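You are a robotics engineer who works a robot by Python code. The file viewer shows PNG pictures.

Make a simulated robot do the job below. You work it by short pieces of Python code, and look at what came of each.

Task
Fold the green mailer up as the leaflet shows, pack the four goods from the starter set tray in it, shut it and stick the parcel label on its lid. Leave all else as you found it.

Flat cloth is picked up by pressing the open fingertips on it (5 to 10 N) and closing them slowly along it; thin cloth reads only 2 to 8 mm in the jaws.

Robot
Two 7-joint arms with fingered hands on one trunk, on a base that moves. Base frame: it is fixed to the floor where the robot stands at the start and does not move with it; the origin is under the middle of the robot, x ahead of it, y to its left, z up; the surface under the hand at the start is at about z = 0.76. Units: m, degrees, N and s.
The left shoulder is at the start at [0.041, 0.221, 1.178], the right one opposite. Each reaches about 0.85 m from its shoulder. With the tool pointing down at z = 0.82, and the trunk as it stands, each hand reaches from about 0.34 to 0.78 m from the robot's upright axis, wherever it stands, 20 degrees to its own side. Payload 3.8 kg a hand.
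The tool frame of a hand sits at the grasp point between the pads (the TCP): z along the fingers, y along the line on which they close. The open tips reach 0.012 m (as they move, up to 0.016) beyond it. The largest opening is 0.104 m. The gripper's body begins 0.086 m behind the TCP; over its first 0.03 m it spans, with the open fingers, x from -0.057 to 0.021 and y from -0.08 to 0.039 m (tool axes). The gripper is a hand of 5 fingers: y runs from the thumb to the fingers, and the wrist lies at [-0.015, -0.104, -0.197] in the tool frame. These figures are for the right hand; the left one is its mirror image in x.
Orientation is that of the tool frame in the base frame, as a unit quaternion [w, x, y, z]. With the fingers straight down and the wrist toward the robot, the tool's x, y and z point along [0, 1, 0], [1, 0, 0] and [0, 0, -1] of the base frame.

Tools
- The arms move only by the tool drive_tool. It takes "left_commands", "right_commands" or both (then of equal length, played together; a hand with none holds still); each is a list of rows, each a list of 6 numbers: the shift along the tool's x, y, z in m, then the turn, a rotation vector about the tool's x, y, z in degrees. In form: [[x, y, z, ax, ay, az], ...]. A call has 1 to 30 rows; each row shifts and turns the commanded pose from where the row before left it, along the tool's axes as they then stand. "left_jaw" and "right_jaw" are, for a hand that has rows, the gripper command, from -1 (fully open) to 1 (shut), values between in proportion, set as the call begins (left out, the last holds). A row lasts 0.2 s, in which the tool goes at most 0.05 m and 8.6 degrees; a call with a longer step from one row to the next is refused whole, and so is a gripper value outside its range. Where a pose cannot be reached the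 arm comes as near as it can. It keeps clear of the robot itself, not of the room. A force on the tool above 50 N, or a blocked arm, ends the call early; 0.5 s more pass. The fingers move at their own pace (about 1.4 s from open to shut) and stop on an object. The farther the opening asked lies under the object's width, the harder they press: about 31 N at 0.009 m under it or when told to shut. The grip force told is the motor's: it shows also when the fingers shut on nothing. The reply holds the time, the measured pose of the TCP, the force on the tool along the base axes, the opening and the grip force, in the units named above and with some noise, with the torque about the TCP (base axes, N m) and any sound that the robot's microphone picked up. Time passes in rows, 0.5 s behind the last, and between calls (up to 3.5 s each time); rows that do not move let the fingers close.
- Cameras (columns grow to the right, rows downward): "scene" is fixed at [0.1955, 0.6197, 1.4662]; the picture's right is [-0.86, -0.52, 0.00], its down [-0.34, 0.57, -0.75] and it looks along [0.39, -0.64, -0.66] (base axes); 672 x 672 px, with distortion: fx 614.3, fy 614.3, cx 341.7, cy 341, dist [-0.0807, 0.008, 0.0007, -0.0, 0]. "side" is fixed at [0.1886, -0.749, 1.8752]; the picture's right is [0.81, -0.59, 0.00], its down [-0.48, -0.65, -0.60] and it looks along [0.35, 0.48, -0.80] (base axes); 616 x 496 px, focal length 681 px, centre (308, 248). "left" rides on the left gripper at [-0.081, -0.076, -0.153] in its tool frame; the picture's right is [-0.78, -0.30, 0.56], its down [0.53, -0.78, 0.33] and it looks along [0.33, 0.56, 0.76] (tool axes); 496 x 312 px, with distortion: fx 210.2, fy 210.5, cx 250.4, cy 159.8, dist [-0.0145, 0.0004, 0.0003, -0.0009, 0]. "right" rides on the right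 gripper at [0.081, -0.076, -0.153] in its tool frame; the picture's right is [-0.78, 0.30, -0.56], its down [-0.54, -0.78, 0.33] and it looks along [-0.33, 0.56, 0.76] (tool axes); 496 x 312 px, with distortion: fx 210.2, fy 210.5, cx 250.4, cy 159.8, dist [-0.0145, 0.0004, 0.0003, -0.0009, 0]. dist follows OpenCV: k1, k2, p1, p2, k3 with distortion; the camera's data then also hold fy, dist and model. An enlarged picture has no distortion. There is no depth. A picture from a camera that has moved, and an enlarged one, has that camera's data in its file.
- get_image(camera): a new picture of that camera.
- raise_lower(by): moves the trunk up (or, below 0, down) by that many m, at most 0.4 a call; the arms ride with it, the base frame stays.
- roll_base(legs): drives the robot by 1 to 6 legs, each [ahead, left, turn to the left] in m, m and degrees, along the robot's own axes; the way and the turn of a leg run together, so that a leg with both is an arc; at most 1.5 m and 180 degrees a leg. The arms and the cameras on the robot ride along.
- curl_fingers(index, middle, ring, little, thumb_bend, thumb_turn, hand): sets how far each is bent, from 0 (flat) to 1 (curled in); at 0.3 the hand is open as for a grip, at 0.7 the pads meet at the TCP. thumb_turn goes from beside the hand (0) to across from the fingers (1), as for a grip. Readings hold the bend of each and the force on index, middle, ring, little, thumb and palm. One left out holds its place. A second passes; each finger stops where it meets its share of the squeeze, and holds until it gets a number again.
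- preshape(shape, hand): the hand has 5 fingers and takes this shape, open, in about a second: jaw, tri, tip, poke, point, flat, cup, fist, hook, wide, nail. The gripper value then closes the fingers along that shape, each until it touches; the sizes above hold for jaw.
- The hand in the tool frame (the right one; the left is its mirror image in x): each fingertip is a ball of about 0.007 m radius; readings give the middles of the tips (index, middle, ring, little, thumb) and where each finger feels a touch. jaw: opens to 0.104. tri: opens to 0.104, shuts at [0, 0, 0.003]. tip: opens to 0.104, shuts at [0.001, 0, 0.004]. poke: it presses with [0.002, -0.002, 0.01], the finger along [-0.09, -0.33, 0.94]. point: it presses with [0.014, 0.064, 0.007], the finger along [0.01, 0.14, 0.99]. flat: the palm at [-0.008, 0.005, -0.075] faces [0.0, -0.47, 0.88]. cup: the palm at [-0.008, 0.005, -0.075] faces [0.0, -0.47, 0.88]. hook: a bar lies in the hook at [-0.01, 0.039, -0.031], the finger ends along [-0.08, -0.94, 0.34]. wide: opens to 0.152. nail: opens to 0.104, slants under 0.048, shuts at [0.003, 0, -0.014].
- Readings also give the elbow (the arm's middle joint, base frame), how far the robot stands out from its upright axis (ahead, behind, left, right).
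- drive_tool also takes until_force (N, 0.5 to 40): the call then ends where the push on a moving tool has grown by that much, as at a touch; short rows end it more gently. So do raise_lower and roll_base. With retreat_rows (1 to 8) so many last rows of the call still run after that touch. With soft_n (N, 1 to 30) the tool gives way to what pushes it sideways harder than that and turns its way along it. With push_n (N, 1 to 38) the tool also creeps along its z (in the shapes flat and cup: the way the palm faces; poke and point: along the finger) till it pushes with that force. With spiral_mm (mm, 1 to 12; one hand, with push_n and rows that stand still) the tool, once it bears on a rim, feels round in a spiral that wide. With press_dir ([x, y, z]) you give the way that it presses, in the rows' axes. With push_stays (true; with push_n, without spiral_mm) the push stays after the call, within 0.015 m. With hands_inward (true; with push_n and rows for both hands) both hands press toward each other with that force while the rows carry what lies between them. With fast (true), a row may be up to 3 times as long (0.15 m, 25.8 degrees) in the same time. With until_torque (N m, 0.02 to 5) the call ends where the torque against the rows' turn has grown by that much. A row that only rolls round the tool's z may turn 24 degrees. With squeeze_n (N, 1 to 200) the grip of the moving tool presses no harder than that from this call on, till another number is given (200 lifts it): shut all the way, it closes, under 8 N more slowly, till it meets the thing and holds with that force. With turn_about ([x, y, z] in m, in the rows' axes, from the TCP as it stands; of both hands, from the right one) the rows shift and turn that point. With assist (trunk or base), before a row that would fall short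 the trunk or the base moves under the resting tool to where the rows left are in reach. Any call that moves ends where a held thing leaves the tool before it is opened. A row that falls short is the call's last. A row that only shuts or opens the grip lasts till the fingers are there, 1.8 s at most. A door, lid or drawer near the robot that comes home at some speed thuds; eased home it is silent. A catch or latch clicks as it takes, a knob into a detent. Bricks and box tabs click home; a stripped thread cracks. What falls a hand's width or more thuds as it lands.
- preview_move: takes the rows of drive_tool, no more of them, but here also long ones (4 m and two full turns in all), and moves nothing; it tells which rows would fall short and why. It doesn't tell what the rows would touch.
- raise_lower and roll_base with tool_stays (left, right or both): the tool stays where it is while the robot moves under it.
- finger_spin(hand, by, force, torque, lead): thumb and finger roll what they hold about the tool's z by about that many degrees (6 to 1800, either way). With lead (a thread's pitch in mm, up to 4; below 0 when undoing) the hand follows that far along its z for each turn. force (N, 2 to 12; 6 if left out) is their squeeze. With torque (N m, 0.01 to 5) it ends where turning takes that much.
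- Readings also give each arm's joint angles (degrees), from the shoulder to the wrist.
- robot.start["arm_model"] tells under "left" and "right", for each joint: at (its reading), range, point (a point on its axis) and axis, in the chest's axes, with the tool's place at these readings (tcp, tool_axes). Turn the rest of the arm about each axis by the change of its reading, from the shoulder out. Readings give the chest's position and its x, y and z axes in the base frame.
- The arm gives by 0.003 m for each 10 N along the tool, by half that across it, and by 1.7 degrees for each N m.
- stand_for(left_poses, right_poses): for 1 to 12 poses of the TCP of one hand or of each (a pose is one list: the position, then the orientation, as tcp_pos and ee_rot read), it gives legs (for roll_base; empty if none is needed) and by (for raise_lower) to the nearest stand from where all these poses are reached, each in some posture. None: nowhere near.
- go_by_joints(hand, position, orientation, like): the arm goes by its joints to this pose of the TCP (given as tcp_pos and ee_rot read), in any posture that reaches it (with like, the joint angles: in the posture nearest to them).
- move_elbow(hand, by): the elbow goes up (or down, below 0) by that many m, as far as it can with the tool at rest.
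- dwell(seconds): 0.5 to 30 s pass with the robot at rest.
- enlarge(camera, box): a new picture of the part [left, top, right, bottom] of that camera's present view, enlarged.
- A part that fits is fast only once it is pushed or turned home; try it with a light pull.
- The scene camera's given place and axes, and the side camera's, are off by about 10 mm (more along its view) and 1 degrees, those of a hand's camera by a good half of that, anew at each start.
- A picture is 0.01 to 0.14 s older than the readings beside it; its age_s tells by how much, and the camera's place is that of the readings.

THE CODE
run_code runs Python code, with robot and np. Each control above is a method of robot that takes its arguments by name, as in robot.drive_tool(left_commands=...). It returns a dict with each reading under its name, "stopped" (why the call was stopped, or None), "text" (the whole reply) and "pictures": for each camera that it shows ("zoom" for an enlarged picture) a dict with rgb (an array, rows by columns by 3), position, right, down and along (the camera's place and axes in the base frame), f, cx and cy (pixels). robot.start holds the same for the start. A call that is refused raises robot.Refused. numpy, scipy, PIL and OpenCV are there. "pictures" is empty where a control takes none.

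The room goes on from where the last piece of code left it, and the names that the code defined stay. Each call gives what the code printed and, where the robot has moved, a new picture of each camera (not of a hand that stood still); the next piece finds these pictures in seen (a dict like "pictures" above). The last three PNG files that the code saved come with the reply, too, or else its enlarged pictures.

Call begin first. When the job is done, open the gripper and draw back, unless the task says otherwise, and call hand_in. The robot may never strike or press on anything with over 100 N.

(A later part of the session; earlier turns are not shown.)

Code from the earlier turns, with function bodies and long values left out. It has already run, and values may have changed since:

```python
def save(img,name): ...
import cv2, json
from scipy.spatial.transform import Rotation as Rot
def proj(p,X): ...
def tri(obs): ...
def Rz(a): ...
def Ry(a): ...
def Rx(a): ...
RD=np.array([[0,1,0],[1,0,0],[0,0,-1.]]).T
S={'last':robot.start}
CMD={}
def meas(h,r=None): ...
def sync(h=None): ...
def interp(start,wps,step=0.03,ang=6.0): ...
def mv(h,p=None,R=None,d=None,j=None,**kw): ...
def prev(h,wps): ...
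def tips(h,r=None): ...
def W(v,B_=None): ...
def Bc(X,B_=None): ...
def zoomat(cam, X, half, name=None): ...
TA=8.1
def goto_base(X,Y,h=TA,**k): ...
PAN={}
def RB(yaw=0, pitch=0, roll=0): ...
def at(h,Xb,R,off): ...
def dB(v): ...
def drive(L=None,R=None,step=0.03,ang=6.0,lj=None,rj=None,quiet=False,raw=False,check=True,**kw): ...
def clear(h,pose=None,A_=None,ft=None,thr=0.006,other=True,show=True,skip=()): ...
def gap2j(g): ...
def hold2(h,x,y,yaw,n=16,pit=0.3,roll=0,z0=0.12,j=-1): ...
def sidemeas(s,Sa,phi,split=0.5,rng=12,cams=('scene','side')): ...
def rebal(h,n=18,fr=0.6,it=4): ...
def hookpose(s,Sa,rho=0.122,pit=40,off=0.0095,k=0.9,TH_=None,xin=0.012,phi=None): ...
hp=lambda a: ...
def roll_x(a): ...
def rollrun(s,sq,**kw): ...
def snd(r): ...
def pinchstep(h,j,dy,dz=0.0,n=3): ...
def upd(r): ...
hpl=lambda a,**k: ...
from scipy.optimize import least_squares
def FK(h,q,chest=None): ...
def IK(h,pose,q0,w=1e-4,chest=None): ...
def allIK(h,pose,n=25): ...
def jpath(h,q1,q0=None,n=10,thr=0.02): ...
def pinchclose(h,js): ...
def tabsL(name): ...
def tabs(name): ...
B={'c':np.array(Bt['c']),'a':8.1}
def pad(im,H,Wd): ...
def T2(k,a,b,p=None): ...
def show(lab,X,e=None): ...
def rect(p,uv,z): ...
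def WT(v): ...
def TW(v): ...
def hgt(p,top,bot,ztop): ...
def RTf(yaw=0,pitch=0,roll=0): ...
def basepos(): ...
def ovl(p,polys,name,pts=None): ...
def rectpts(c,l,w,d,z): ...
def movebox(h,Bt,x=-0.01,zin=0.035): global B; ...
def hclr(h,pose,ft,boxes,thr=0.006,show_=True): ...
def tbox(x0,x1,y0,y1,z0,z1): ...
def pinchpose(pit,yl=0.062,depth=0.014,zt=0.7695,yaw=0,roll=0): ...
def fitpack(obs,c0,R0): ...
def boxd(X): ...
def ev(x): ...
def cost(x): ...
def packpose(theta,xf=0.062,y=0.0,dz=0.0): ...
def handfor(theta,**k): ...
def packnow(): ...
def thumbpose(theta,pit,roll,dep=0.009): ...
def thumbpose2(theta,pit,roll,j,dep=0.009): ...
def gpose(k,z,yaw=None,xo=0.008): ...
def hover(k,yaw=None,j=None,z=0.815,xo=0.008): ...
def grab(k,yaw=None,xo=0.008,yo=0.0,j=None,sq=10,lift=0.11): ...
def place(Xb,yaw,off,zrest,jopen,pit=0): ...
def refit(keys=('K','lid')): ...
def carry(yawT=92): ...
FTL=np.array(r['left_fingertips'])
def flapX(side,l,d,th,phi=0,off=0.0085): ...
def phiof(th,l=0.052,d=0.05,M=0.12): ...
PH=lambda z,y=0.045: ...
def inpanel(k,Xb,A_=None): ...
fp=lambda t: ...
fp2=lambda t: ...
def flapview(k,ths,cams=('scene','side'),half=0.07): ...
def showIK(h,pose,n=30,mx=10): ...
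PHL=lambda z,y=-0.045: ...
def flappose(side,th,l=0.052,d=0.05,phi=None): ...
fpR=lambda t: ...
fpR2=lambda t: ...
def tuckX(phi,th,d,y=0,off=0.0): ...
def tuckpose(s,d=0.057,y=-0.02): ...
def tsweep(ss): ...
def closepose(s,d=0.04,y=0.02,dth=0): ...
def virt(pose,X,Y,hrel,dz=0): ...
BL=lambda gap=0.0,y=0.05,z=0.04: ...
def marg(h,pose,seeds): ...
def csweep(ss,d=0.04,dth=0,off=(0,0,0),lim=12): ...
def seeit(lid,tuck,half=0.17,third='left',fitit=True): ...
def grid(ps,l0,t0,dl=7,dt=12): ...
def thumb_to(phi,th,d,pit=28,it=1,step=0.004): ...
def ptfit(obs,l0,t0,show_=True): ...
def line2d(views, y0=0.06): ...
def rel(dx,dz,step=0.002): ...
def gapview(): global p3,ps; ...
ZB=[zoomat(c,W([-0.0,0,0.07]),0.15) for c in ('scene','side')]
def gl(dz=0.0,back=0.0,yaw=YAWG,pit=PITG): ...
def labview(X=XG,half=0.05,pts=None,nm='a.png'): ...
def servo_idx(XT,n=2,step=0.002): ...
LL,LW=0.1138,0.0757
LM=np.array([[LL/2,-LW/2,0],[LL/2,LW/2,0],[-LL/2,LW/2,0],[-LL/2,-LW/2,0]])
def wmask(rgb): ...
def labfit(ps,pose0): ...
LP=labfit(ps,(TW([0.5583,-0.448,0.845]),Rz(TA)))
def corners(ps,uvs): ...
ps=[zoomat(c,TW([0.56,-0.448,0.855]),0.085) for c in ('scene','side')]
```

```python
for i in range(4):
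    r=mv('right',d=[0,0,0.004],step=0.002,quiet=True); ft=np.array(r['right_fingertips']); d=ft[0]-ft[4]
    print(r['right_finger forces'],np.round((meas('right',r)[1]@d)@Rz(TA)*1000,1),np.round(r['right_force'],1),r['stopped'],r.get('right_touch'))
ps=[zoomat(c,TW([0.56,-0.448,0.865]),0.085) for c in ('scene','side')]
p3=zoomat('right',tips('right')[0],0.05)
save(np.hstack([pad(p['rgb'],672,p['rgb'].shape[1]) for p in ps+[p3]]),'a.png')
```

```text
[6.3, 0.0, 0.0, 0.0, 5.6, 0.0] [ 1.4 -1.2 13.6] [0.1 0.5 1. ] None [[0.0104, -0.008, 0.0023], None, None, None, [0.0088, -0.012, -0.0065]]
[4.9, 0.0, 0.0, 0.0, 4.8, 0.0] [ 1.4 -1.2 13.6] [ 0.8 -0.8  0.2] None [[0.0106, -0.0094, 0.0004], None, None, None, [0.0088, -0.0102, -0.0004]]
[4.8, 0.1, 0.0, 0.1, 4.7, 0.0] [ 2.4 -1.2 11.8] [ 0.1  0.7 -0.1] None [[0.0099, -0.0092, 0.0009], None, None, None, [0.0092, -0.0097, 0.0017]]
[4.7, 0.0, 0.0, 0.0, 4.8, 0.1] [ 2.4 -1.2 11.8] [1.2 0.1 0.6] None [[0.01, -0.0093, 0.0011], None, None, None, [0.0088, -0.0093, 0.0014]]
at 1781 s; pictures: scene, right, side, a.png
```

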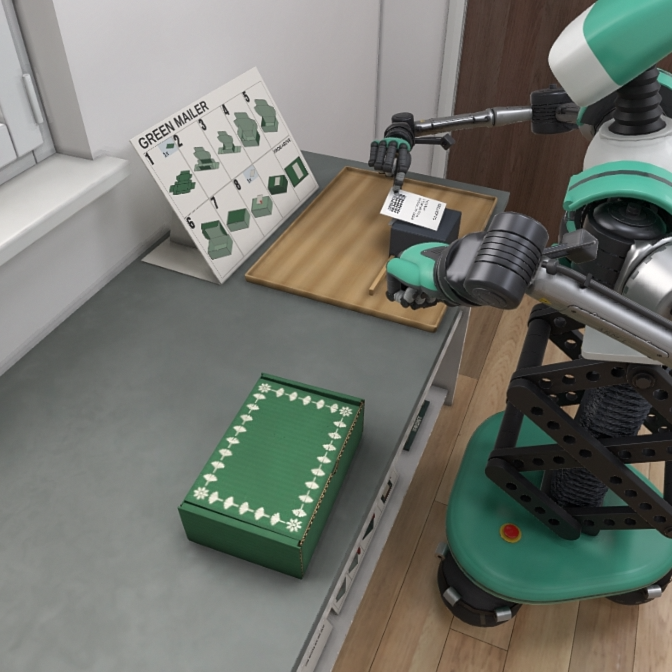

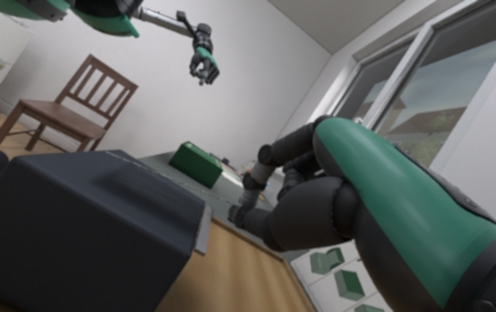

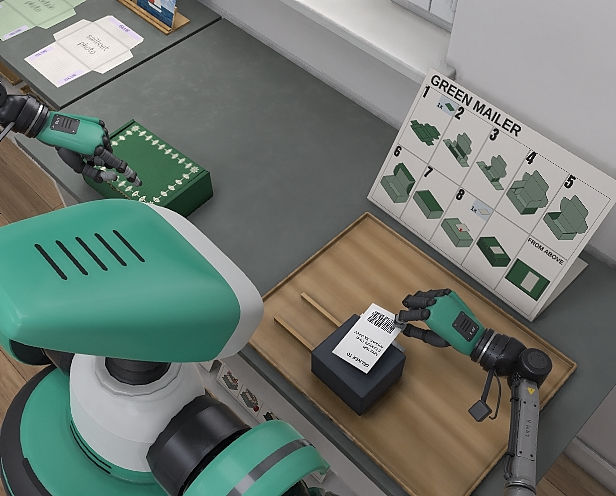

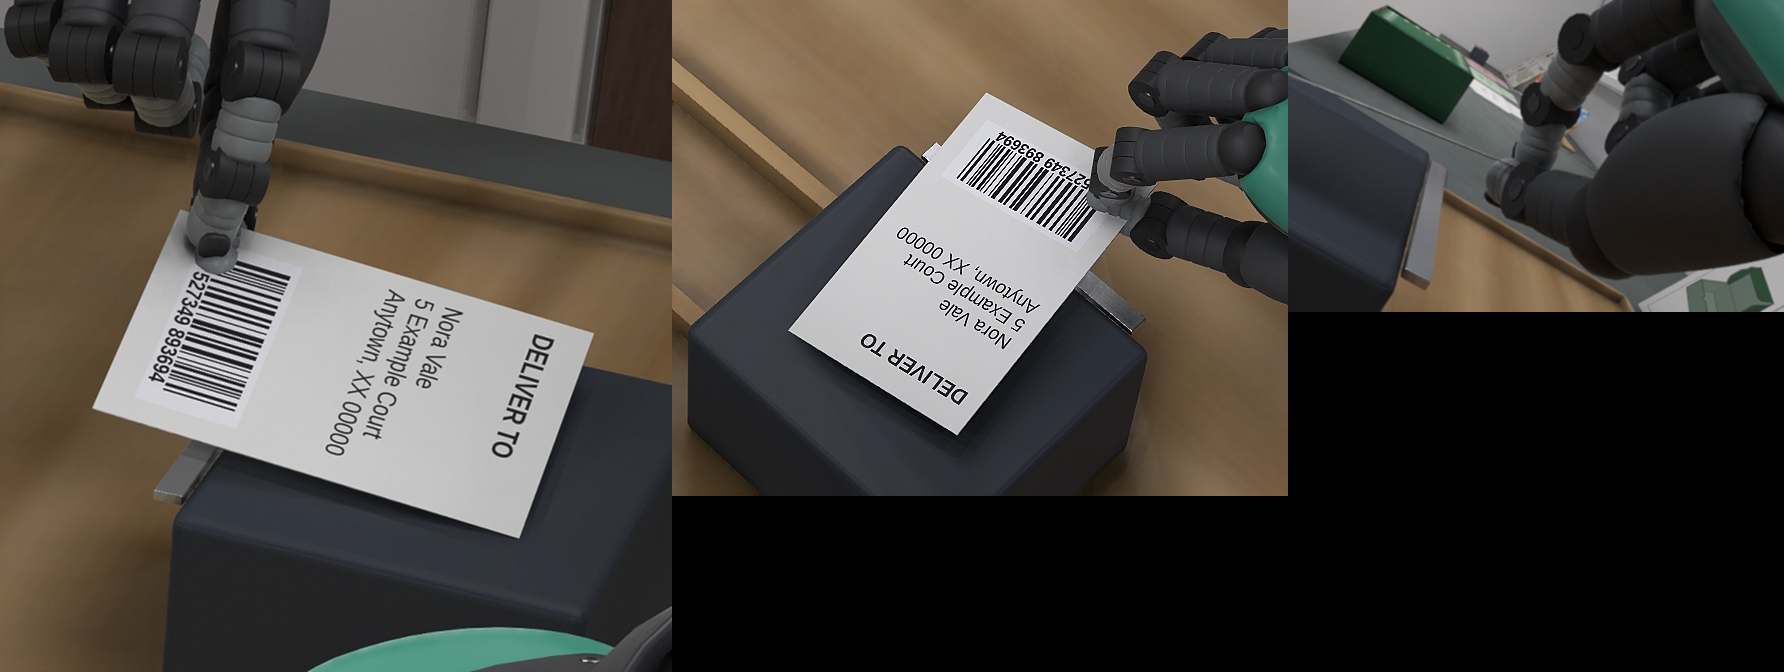

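```python
r=mv('right',d=[0,0,0.03],step=0.005); print(r.get('right_touch'))
r=upd(robot.dwell(seconds=2)); print(r['right_finger forces'])
ps=[zoomat(c,TW([0.56,-0.445,0.89]),0.085) for c in ('scene','side')]
save(np.hstack([pad(p['rgb'],672,p['rgb'].shape[1]) for p in ps]),'a.png')
def quad(p):
    C=wmask(p['rgb']).astype(np.float32); h=cv2.convexHull(C)
    for e in np.arange(2,40,1.0):
        a=cv2.approxPolyDP(h,e,True)
        if len(a)<=4: break
    return a[:,0]
print([quad(p).tolist() for p in ps])
```

```text
R box [  30.6 -629.4  150.3] err [0.  1.1 1.2] 0.2d Fbox [0.3 0.3 0.7] w 0.0001 ff [3.8, 0.0, 0.0, 0.0, 3.9, 0.0]
[[0.0069, -0.0112, -0.003], None, None, None, [0.0069, -0.013, -0.0025]]
[4.0, 0.0, 0.0, 0.1, 4.0, 0.0]
[[[80.0, 369.0], [158.0, 223.0], [589.0, 301.0], [505.0, 492.0]], [[332.0, 85.0], [439.0, 149.0], [455.0, 230.0], [282.0, 416.0], [119.0, 302.0]]]
at 1785 s; pictures: scene, right, side, a.png
```

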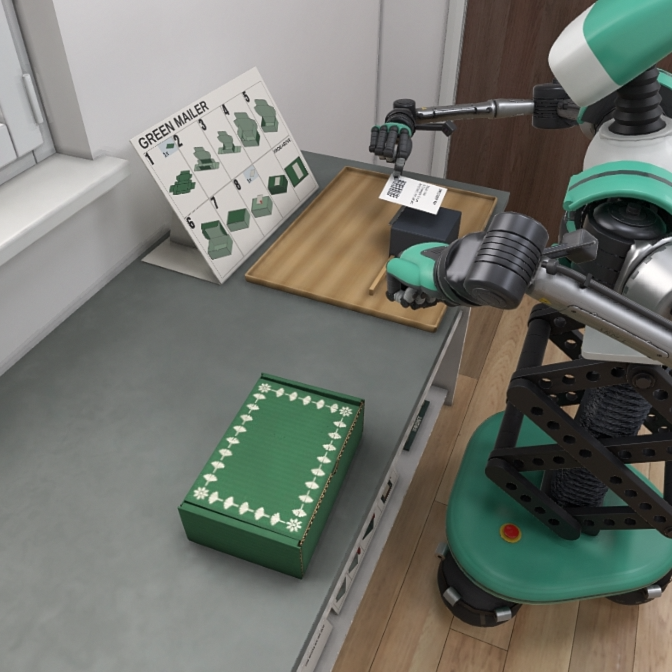

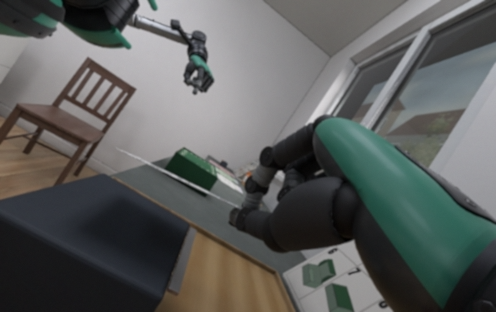

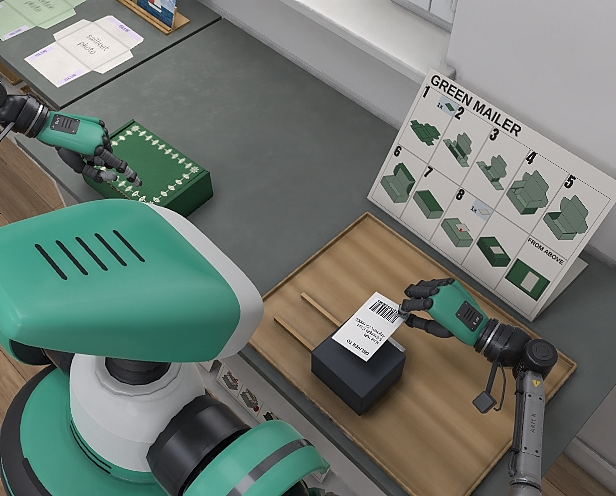

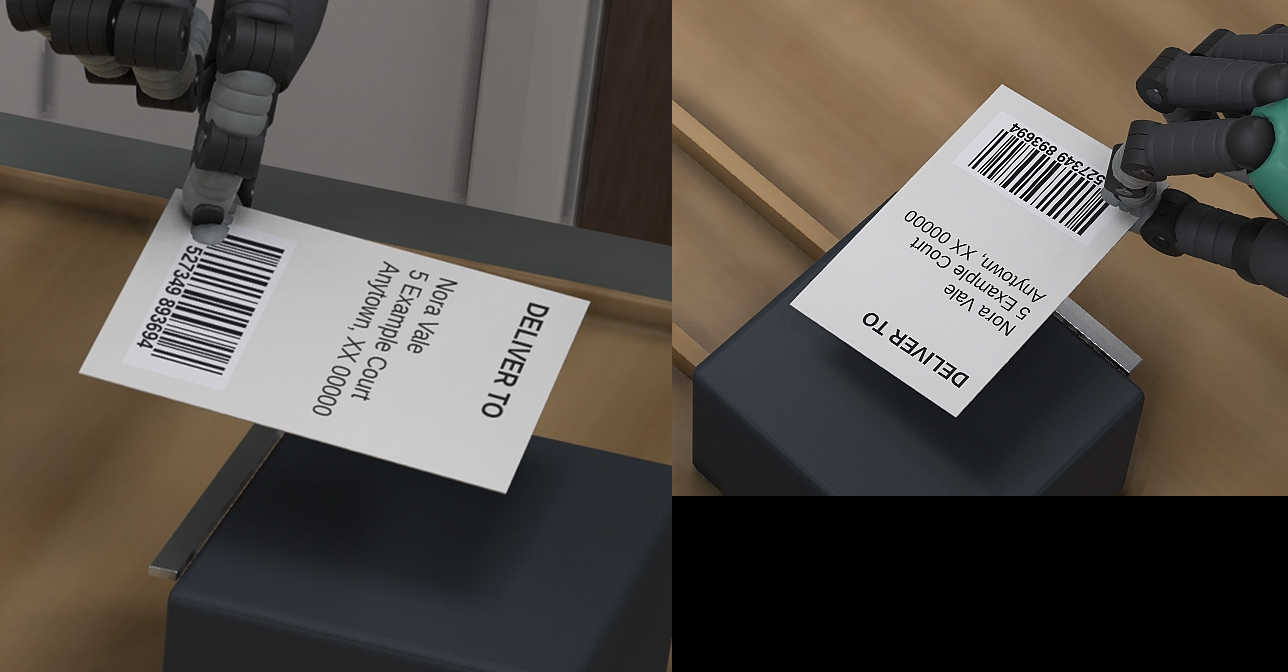

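```python
C4=corners(ps,[((176,189),(497,188)),((79,372),(330,85)),((507,494),(118,303)),((590,301),(286,417))])
def kab(C,M):
    c=C.mean(0); m=M.mean(0); R=Rot.align_vectors(C-c,M-m)[0].as_matrix(); return c-R@m,R
LP=kab(C4,LM); print('res',np.round(LM@LP[1].T+LP[0]-C4,4).tolist(),np.round(Rot.from_matrix(Rz(TA).T@LP[1]).as_euler('xyz',degrees=True),1))
p,R=meas('right',S['last']); LT=(R.T@(LP[0]-p),R.T@LP[1]); print('pinch in label',np.round(LT[1].T@(np.array([0.0069,-0.012,-0.003])-LT[0]),4))
ft=np.array(S['last']['right_fingertips']); print(ft)
def lidz(x): return 0.0776-0.0025*(0.078-x)/0.078   # lid top
def placepose(ax,ay,dz=0.0,c=(0.0,-0.020)):
    # label tilted: ax about box x (left edge down), ay about box y (back end up); pivot = front-left corner
    Rl=Rz(B['a'])@Rx(-ax)@Ry(-ay); piv=W([c[0]-LL/2,c[1]+LW/2,lidz(c[0]-LL/2)+dz]); cl=piv-Rl@LM[2]
    Rt=Rl@LT[1].T; return (cl-Rt@LT[0],Rt),(cl,Rl)
for ax,ay in ((0,12),(5,10),(10,7),(15,4),(18,0)):
    P,Lp=placepose(ax,ay); e=Rot.from_matrix(Rz(B['a']).T@P[1]@RD.T)
    print(ax,ay,'corner z',np.round(Bc(LM@Lp[1].T+Lp[0])[:,2],3),'wrist',np.round(Bc(P[0]+P[1]@[-0.015,-0.104,-0.197]),3),end=''); clear('right',P,ft=ft,thr=0.02,other=False,skip=('DR','IR','FeR','KeR','SR'))
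```

```text
[ 0.6167 -0.4787  0.9045] 0.0003
[ 0.616  -0.4045  0.8887] 0.0001
[ 0.5027 -0.4081  0.8786] 0.0006
[ 0.5042 -0.4828  0.8948] 0.0005
res [[0.0004, 0.0002, 0.0001], [0.0001, -0.0001, -0.0], [0.0, -0.0004, 0.0001], [-0.0005, 0.0003, -0.0002]] [-12.2  -5.    1.9]
pinch in label [ 0.0444 -0.03   -0.    ]
[[ 0.0045 -0.008  -0.0079]
 [-0.0094 -0.0037 -0.0512]
 [-0.0242 -0.0056 -0.0594]
 [-0.036  -0.008  -0.0652]
 [ 0.0075 -0.0158  0.0036]]
0 12 corner z [0.097 0.097 0.073 0.073] wrist [ 0.095 -0.259  0.093]   clr: lid/th2 0 lid/th3 0 lid/th1 3 PR/th1 6 PR/th2 8 lid/idx3 16 K/th1 18 K/th2 20
5 10 corner z [0.1   0.093 0.073 0.08 ] wrist [ 0.095 -0.257  0.112]   clr: lid/th2 4 lid/th3 4 lid/th1 9 PR/th1 12 PR/th2 14 lid/idx3 19
10 7 corner z [0.1   0.087 0.073 0.086] wrist [ 0.096 -0.254  0.128]   clr: lid/th2 6 lid/th3 6 lid/th1 13 PR/th1 16 PR/th2 18 lid/idx3 19
15 4 corner z [0.101 0.081 0.073 0.093] wrist [ 0.096 -0.25   0.144]   clr: lid/th3 6 lid/th2 7 lid/th1 17 lid/idx3 20
18 0 corner z [0.097 0.073 0.073 0.097] wrist [ 0.096 -0.249  0.147]   clr: lid/th3 3 lid/th2 5 lid/th1 16 lid/idx3 16 PR/th1 19
at 1785 s; pictures: none, as the robot has not moved
```

```python
r=mv('right',d=[0,0,0.04],step=0.008)
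goto_base(0.10,0.19); sync()
r=S['last']; print(r['right_finger forces'],r.get('right_touch'),np.round(Bc(CMD['right'][0]),3),np.round(Bc(CMD['left'][0]),3))
P,Lp=placepose(17,0,dz=0.04)
print(prev('right',[P,placepose(17,0)[0]]).split('\n')[0][:300])
PIN=lambda x,y,z,yaw=-70:at('left',[x,y,z],RB(yaw,2),FTL[0])
print(prev('left',interp(CMD['left'],[PIN(0.015,0.15,0.16),PIN(0.015,0.012,0.12),PIN(0.015,0.012,0.083)],0.08,15)).split('\n')[0][:300])
clear('left',PIN(0.015,0.012,0.086),ft=FTL,thr=0.03,other=(placepose(17,0)[0],ft),skip=tuple(PAN))
```

```text
R box [  28.6 -629.   191.9] err [-2.   1.   2.8] 0.2d Fbox [-0.2  0.1 -0.7] w 0.0001 ff [3.9, 0.0, 0.0, 0.2, 3.9, 0.1]
base [0.0723, 0.2127, 7.9] None
[3.9, 0.1, 0.0, 0.0, 3.9, 0.1] [[0.0057, -0.0133, -0.0045], None, None, None, [0.0056, -0.0131, -0.0047]] [ 0.044 -0.077  0.192] [-0.133  0.43   0.241]
every row is in reach
every row is in reach
   clr:
at 1790 s; pictures: scene, right, left, side
```

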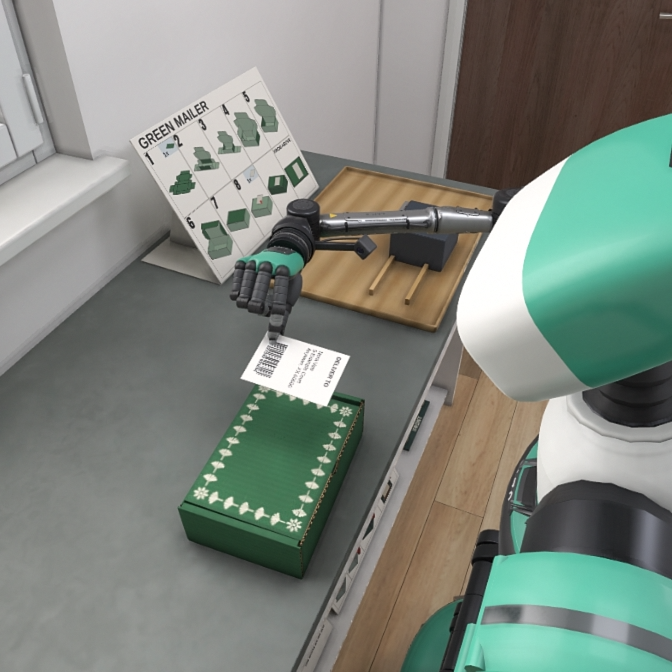

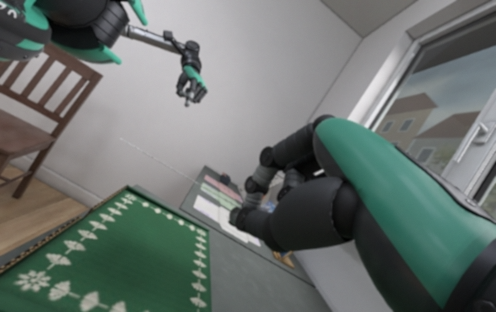

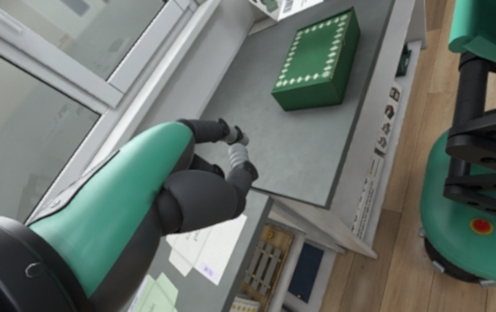

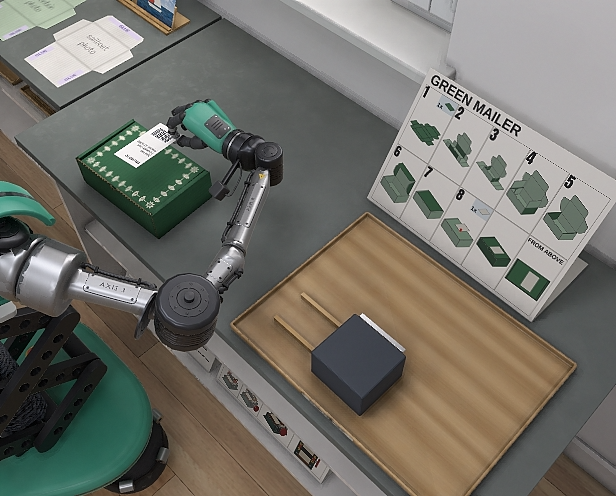

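```python
FL=corners(ZB,[((301,146),(487,259)),((118,448),(286,118)),((382,538),(134,227)),((530,213),(337,380))])
print(np.round(Bc(FL),4),Bc(FL).mean(0))
ey=(FL[1]+FL[2]-FL[0]-FL[3]); ang=np.degrees(np.arctan2(ey[1],ey[0]))-90; print('heading',ang,B['a'])
Bold=dict(B); B['a']=ang; cF=FL.mean(0); print('centre T',WT(cF))
B['c']=np.r_[cF[:2],0.76]-dB([0.001,0,0])
print(np.round(Bc(FL),4))
P,Lp=placepose(17,0,dz=0.02)
drive(R=[P],step=0.012,ang=3); sync('right'); drive(R=[P],step=0.003)
print(S['last']['right_joint angles'],WT(S['last']['right_elbow']))
ps=[zoomat(c,W([0,-0.02,0.095]),0.09) for c in ('scene','side')]
save(np.hstack([pad(ovl(p,[LM@Lp[1].T+Lp[0]],None),672,p['rgb'].shape[1]) for p in ps]),'a.png')
print([quad(p).tolist() for p in ps])
```

```text
[0.6045 0.0762 0.838 ] 0.0004
[0.5926 0.2606 0.8372] 0.0001
[0.4724 0.2528 0.8337] 0.0004
[0.4849 0.0677 0.8335] 0.0003
[[ 0.061  -0.0928  0.078 ]
 [ 0.0615  0.0919  0.0772]
 [-0.059   0.0922  0.0737]
 [-0.0588 -0.0933  0.0735]] [ 0.0012 -0.0005  0.0756]
heading 11.869790593443838 11.923159728151779
centre T [0.5386 0.1643 0.8356]
[[ 0.0609 -0.0922  0.078 ]
 [ 0.0612  0.0925  0.0772]
 [-0.0592  0.0926  0.0737]
 [-0.0589 -0.0928  0.0735]]
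R box [ 51.1 -35.4 117.9] err [ 0.2  1.  -1.9] 0.1d Fbox [0.1 0.7 0.2] w 0.0001 ff [4.0, 0.0, 0.0, 0.0, 3.9, 0.0]
R box [ 50.6 -38.  120. ] err [ 0.2 -1.7  0.2] 0.2d Fbox [ 0.5 -0.6 -0.2] w 0.0001 ff [3.9, 0.0, 0.0, 0.0, 4.0, 0.0]
[75.2, 52.4, -70.4, 87.7, -17.8, 67.8, 90.8] [ 0.3616 -0.2357  0.9608]
[[[181.0, 181.0], [586.0, 218.0], [483.0, 492.0], [79.0, 397.0]], [[434.0, 194.0], [239.0, 334.0], [121.0, 280.0], [349.0, 128.0]]]
at 1792 s; pictures: scene, right, side, a.png
```

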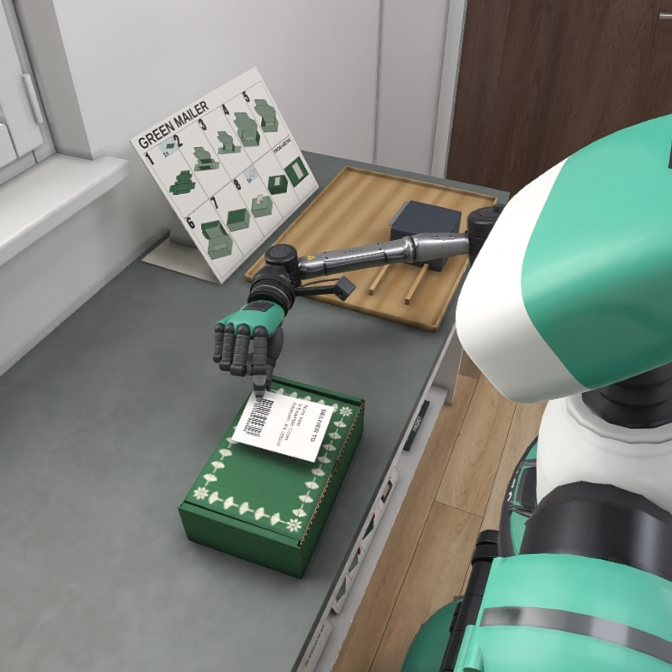

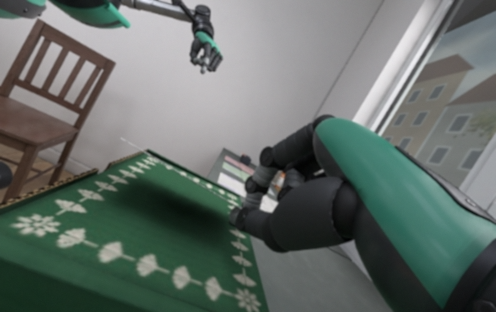

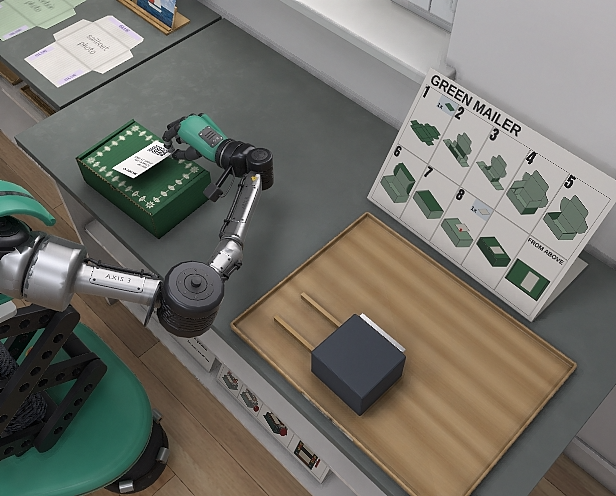

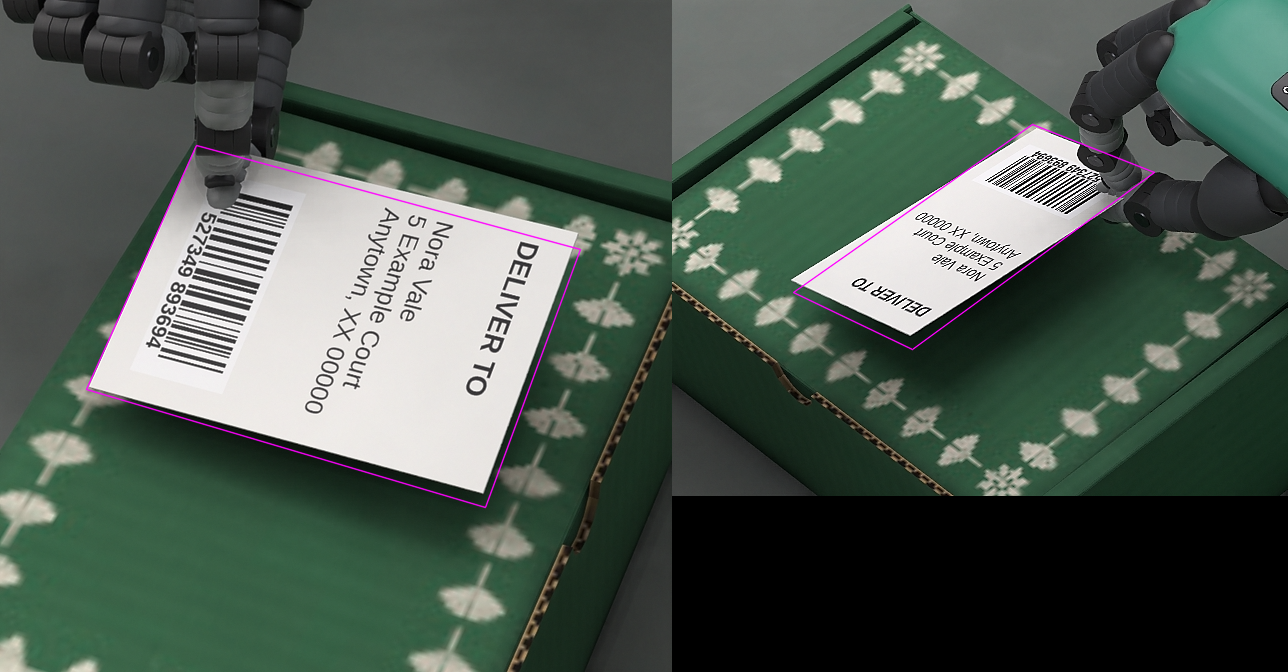

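```python
C3=corners(ps,[((87,388),(360,124)),((484,494),(119,280)),((578,232),(239,335))])
LP=kab(C3,LM[1:]); print(np.round(Bc(LM@LP[1].T+LP[0]),4))
p,R=meas('right',S['last']); LT=(R.T@(LP[0]-p),R.T@LP[1])
lidz=lambda x:0.0756+0.0333*x
P,Lp=placepose(16.5,1.9,dz=0.004,c=(0.0,-0.020))
clear('right',placepose(16.5,1.9)[0],ft=np.array(S['last']['right_fingertips']),thr=0.012,other=False,skip=('DR','IR','FeR','KeR','SR'))
drive(R=[P],step=0.005,ang=2)
drive(L=[PIN(0.0,0.2,0.17),PIN(0.015,0.06,0.135)],step=0.035); sync('left')
e=P[0]-meas('right',S['last'])[0]; mv('right',d=e,step=0.002)
print(S['last']['left_joint angles'],WT(S['last']['left_elbow']))
ps=[zoomat(c,W([0,-0.02,0.085]),0.09) for c in ('scene','side')]
save(np.hstack([pad(ovl(p,[LM@Lp[1].T+Lp[0]],None),672,p['rgb'].shape[1]) for p in ps]),'a.png')
```

```text
[0.593  0.1855 0.8535] 0.0001
[0.48   0.1785 0.8591] 0.0003
[0.4854 0.1059 0.8818] 0.0002
[[ 0.0578 -0.0548  0.116 ]
 [ 0.0569  0.0175  0.0935]
 [-0.0568  0.0178  0.0992]
 [-0.0559 -0.0545  0.1217]]
   clr: lid/th3 4 lid/th2 5
R box [ 49.5 -36.  105.5] err [ 0.2  1.  -0.9] 0.2d Fbox [-0.  -0.2 -0.4] w 0.0001 ff [3.9, 0.0, 0.1, 0.0, 3.9, 0.0]
L box [  4.5 125.2 133.1] err [-1.8 -0.3  0.8] 0.5d Fbox [-0.1 -0.1 -0.1] w 0.0 ff [0.0, 0.0, 0.0, 0.1, 0.0, 0.0]
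R box [ 49.8 -38.2 107.3] err [ 0.6 -0.4  0.7] 0.2d Fbox [-0.2 -1.   0.3] w 0.0001 ff [4.0, 0.0, 0.0, 0.1, 4.0, 0.0]
[92.0, 64.7, -70.0, 128.9, 93.3, -60.7, -3.3] [0.3323 0.675  1.0265]
at 1797 s; pictures: scene, right, left, side, a.png
```

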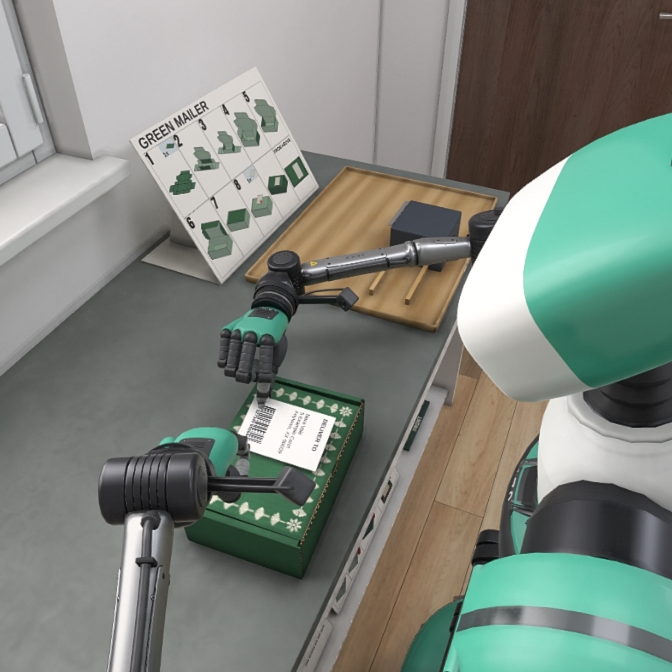

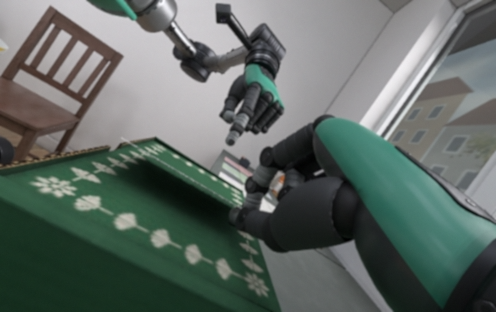

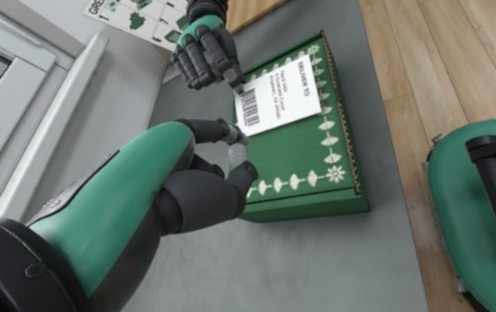

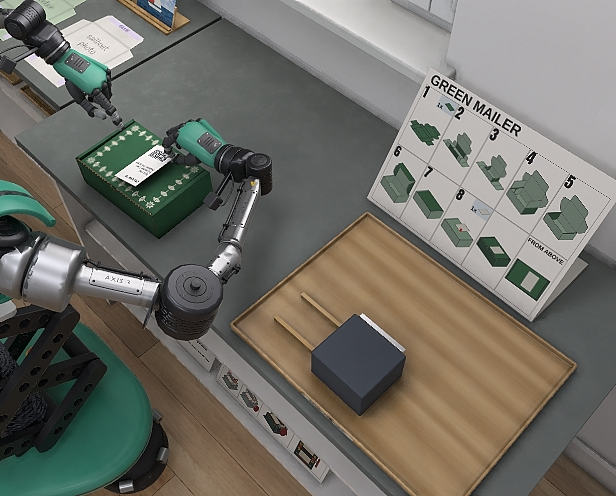

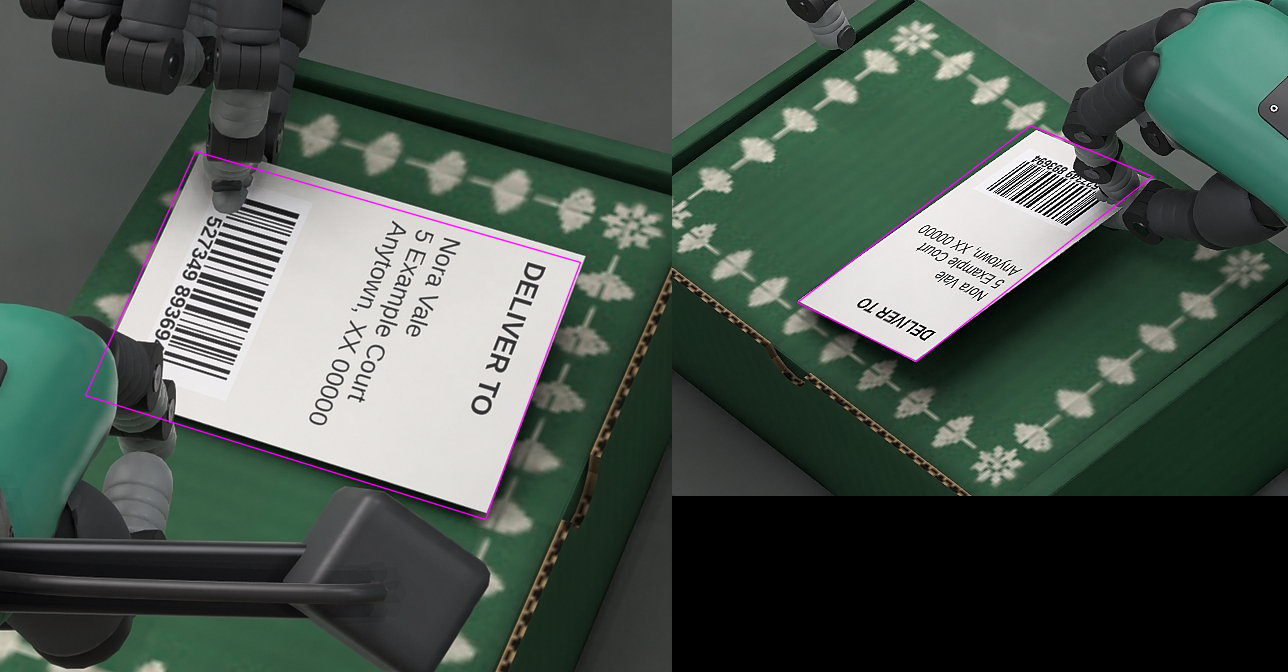

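```python
r=mv('right',d=dB([0,0.001,-0.0062]),step=0.002); print(r.get('right_touch'))
drive(L=[PIN(0.013,0.011,0.10)],step=0.015); sync('left')
e=W([0.013,0.011,0.093])-tips('left')[0]; mv('left',d=e,step=0.003,quiet=True)
e=W([0.013,0.011,0.091])-tips('left')[0]; mv('left',d=e,step=0.003,quiet=True)
for i in range(10):
    r=mv('left',d=[0,0,-0.0012],step=0.002,quiet=True); print(np.round(Bc(tips('left'))[0],4),r['left_finger forces'][0],r['right_finger forces'],r.get('left_touch'))
    if r['left_finger forces'][0]>1.2: break
p3=zoomat('left',W([0,-0.01,0.08]),0.06); p4=zoomat('right',W([0,-0.01,0.08]),0.05); p2=zoomat('side',W([0,-0.02,0.085]),0.09)
save(np.hstack([pad(p['rgb'],496,p['rgb'].shape[1]) for p in (p2,p3,p4)]),'a.png')
```

```text
R box [ 50.2 -37.  103. ] err [ 1.  -0.1  2.6] 0.2d Fbox [-0.4  0.6  1.3] w 0.0001 ff [5.3, 0.0, 0.0, 0.0, 4.9, 0.0]
[[0.0071, -0.0116, -0.0046], None, None, None, [0.0056, -0.0157, -0.0096]]
L box [ 5.1 77.  98.4] err [0.6 1.1 1.1] 0.3d Fbox [ 0.1 -0.   0.9] w 0.0 ff [0.0, 0.1, 0.0, 0.0, 0.1, 0.0]
[0.0121 0.0121 0.091 ] 0.1 [4.6, 0.0, 0.1, 0.0, 4.0, 0.0] None
[0.0112 0.0124 0.0887] 0.1 [4.6, 0.1, 0.0, 0.0, 4.1, 0.1] None
[0.0108 0.0122 0.0867] 0.1 [4.5, 0.0, 0.0, 0.0, 4.1, 0.0] None
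[0.0141 0.012  0.0863] 0.0 [4.6, 0.0, 0.0, 0.0, 4.1, 0.1] None
[0.0128 0.0136 0.0853] 0.4 [4.4, 0.1, 0.1, 0.0, 4.1, 0.0] [[-0.0153, 0.0646, 0.0061], None, None, None, None]
[0.0131 0.0135 0.0852] 2.3 [4.1, 0.1, 0.1, 0.1, 4.4, 0.1] [[-0.0182, 0.0684, 0.0052], None, None, None, None]
at 1804 s; pictures: scene, right, left, side, a.png
```

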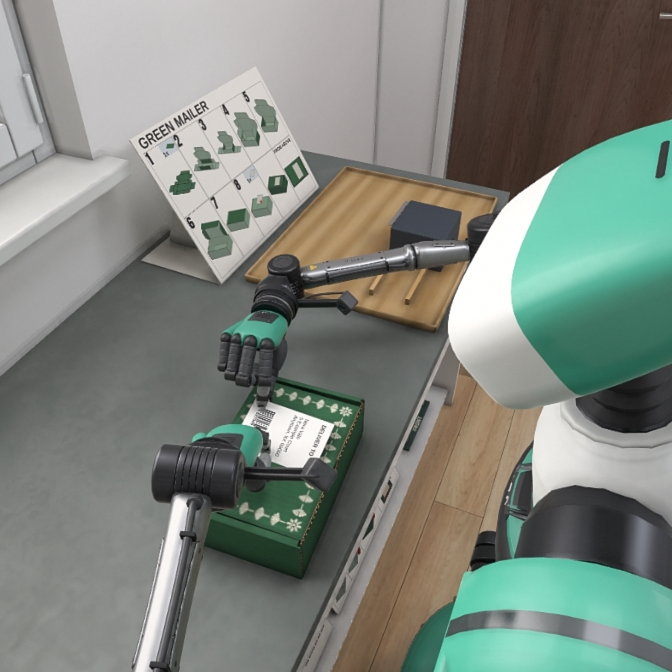

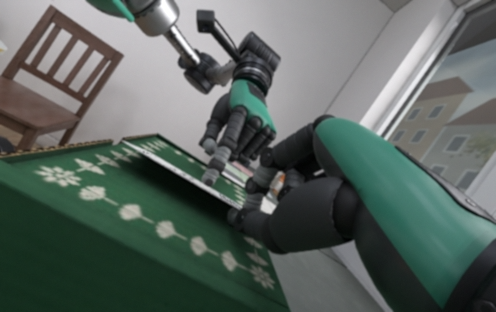

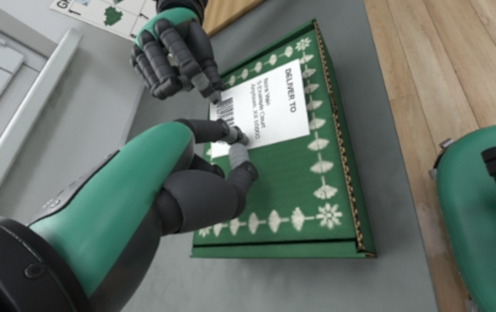

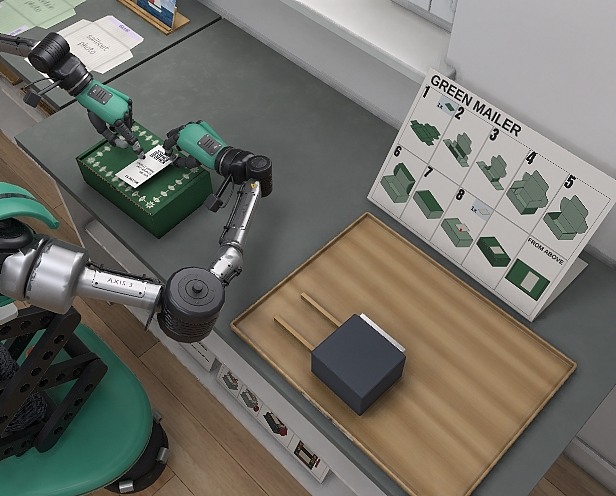

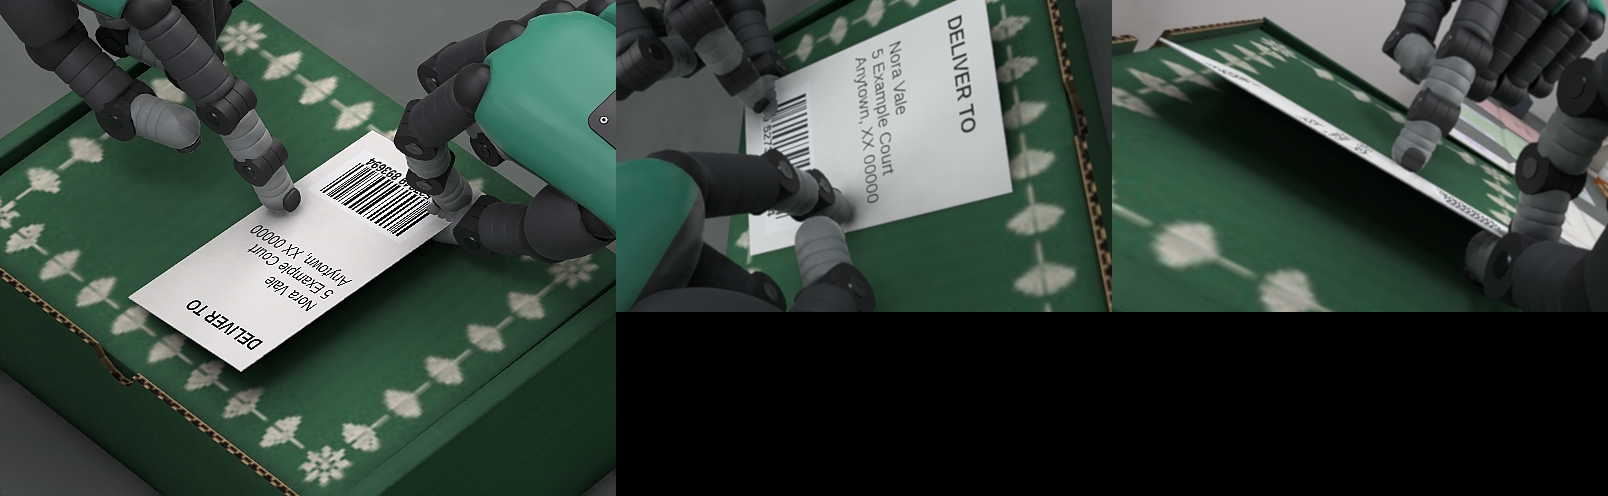

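```python
r=upd(robot.drive_tool(left_commands=[[0]*6]*5,push_n=3,push_stays=True)); sync('left'); print(r['left_finger forces'],np.round(Bc(tips('left'))[0],4))
r=upd(robot.curl_fingers(hand='right',thumb_bend=0.63,thumb_turn=0.948)); print(r['right_finger forces'],r['left_finger forces'][0],np.round(Bc(tips('right'))[[0,4]],4).tolist())
r=upd(robot.curl_fingers(hand='right',index=0.58)); print(r['right_finger forces'],r['left_finger forces'][0],np.round(Bc(tips('right'))[[0,4]],4).tolist())
sync('right')
for i in range(6):
    r=mv('right',d=dB([0,-0.005,0]),step=0.0025,quiet=True); print(r['right_finger forces'],r['left_finger forces'][0],np.round(Bc(tips('right'))[4],4),np.round(Bc(tips('left'))[0],4),r['stopped'])
p3=zoomat('left',W([0,-0.01,0.08]),0.06); p4=zoomat('right',W([0,-0.01,0.08]),0.05); p2=zoomat('side',W([0,-0.02,0.085]),0.09)
save(np.hstack([pad(p['rgb'],496,p['rgb'].shape[1]) for p in (p2,p3,p4)]),'a.png')
```

```text
[2.8, 0.1, 0.0, 0.0, 0.0, 0.0] [0.0122 0.0131 0.0847]
[0.1, 0.0, 0.0, 0.0, 5.3, 0.0] 3.1 [[0.0442, -0.0491, 0.1025], [0.0445, -0.0483, 0.0844]]
[0.0, 0.0, 0.0, 0.0, 5.1, 0.1] 3.6 [[0.0446, -0.0304, 0.1086], [0.0454, -0.0489, 0.0842]]
[0.0, 0.1, 0.0, 0.1, 4.3, 0.0] 2.8 [ 0.0438 -0.0531  0.0846] [0.0127 0.0118 0.0853] None
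[0.0, 0.1, 0.1, 0.1, 4.1, 0.0] 2.7 [ 0.0438 -0.0582  0.0841] [0.0127 0.0119 0.0848] None
[0.0, 0.1, 0.0, 0.0, 3.6, 0.0] 1.8 [ 0.0414 -0.0637  0.0845] [0.0116 0.0131 0.0837] None
[0.0, 0.0, 0.0, 0.0, 3.2, 0.0] 1.9 [ 0.0437 -0.0684  0.0852] [0.0118 0.0143 0.0831] None
[0.1, 0.1, 0.0, 0.0, 3.7, 0.0] 3.6 [ 0.0419 -0.0751  0.0837] [0.0119 0.0127 0.0831] None
[0.0, 0.1, 0.0, 0.1, 3.7, 0.0] 3.0 [ 0.0424 -0.0795  0.0852] [0.0119 0.0127 0.0834] None
at 1813 s; pictures: scene, right, left, side, a.png
```

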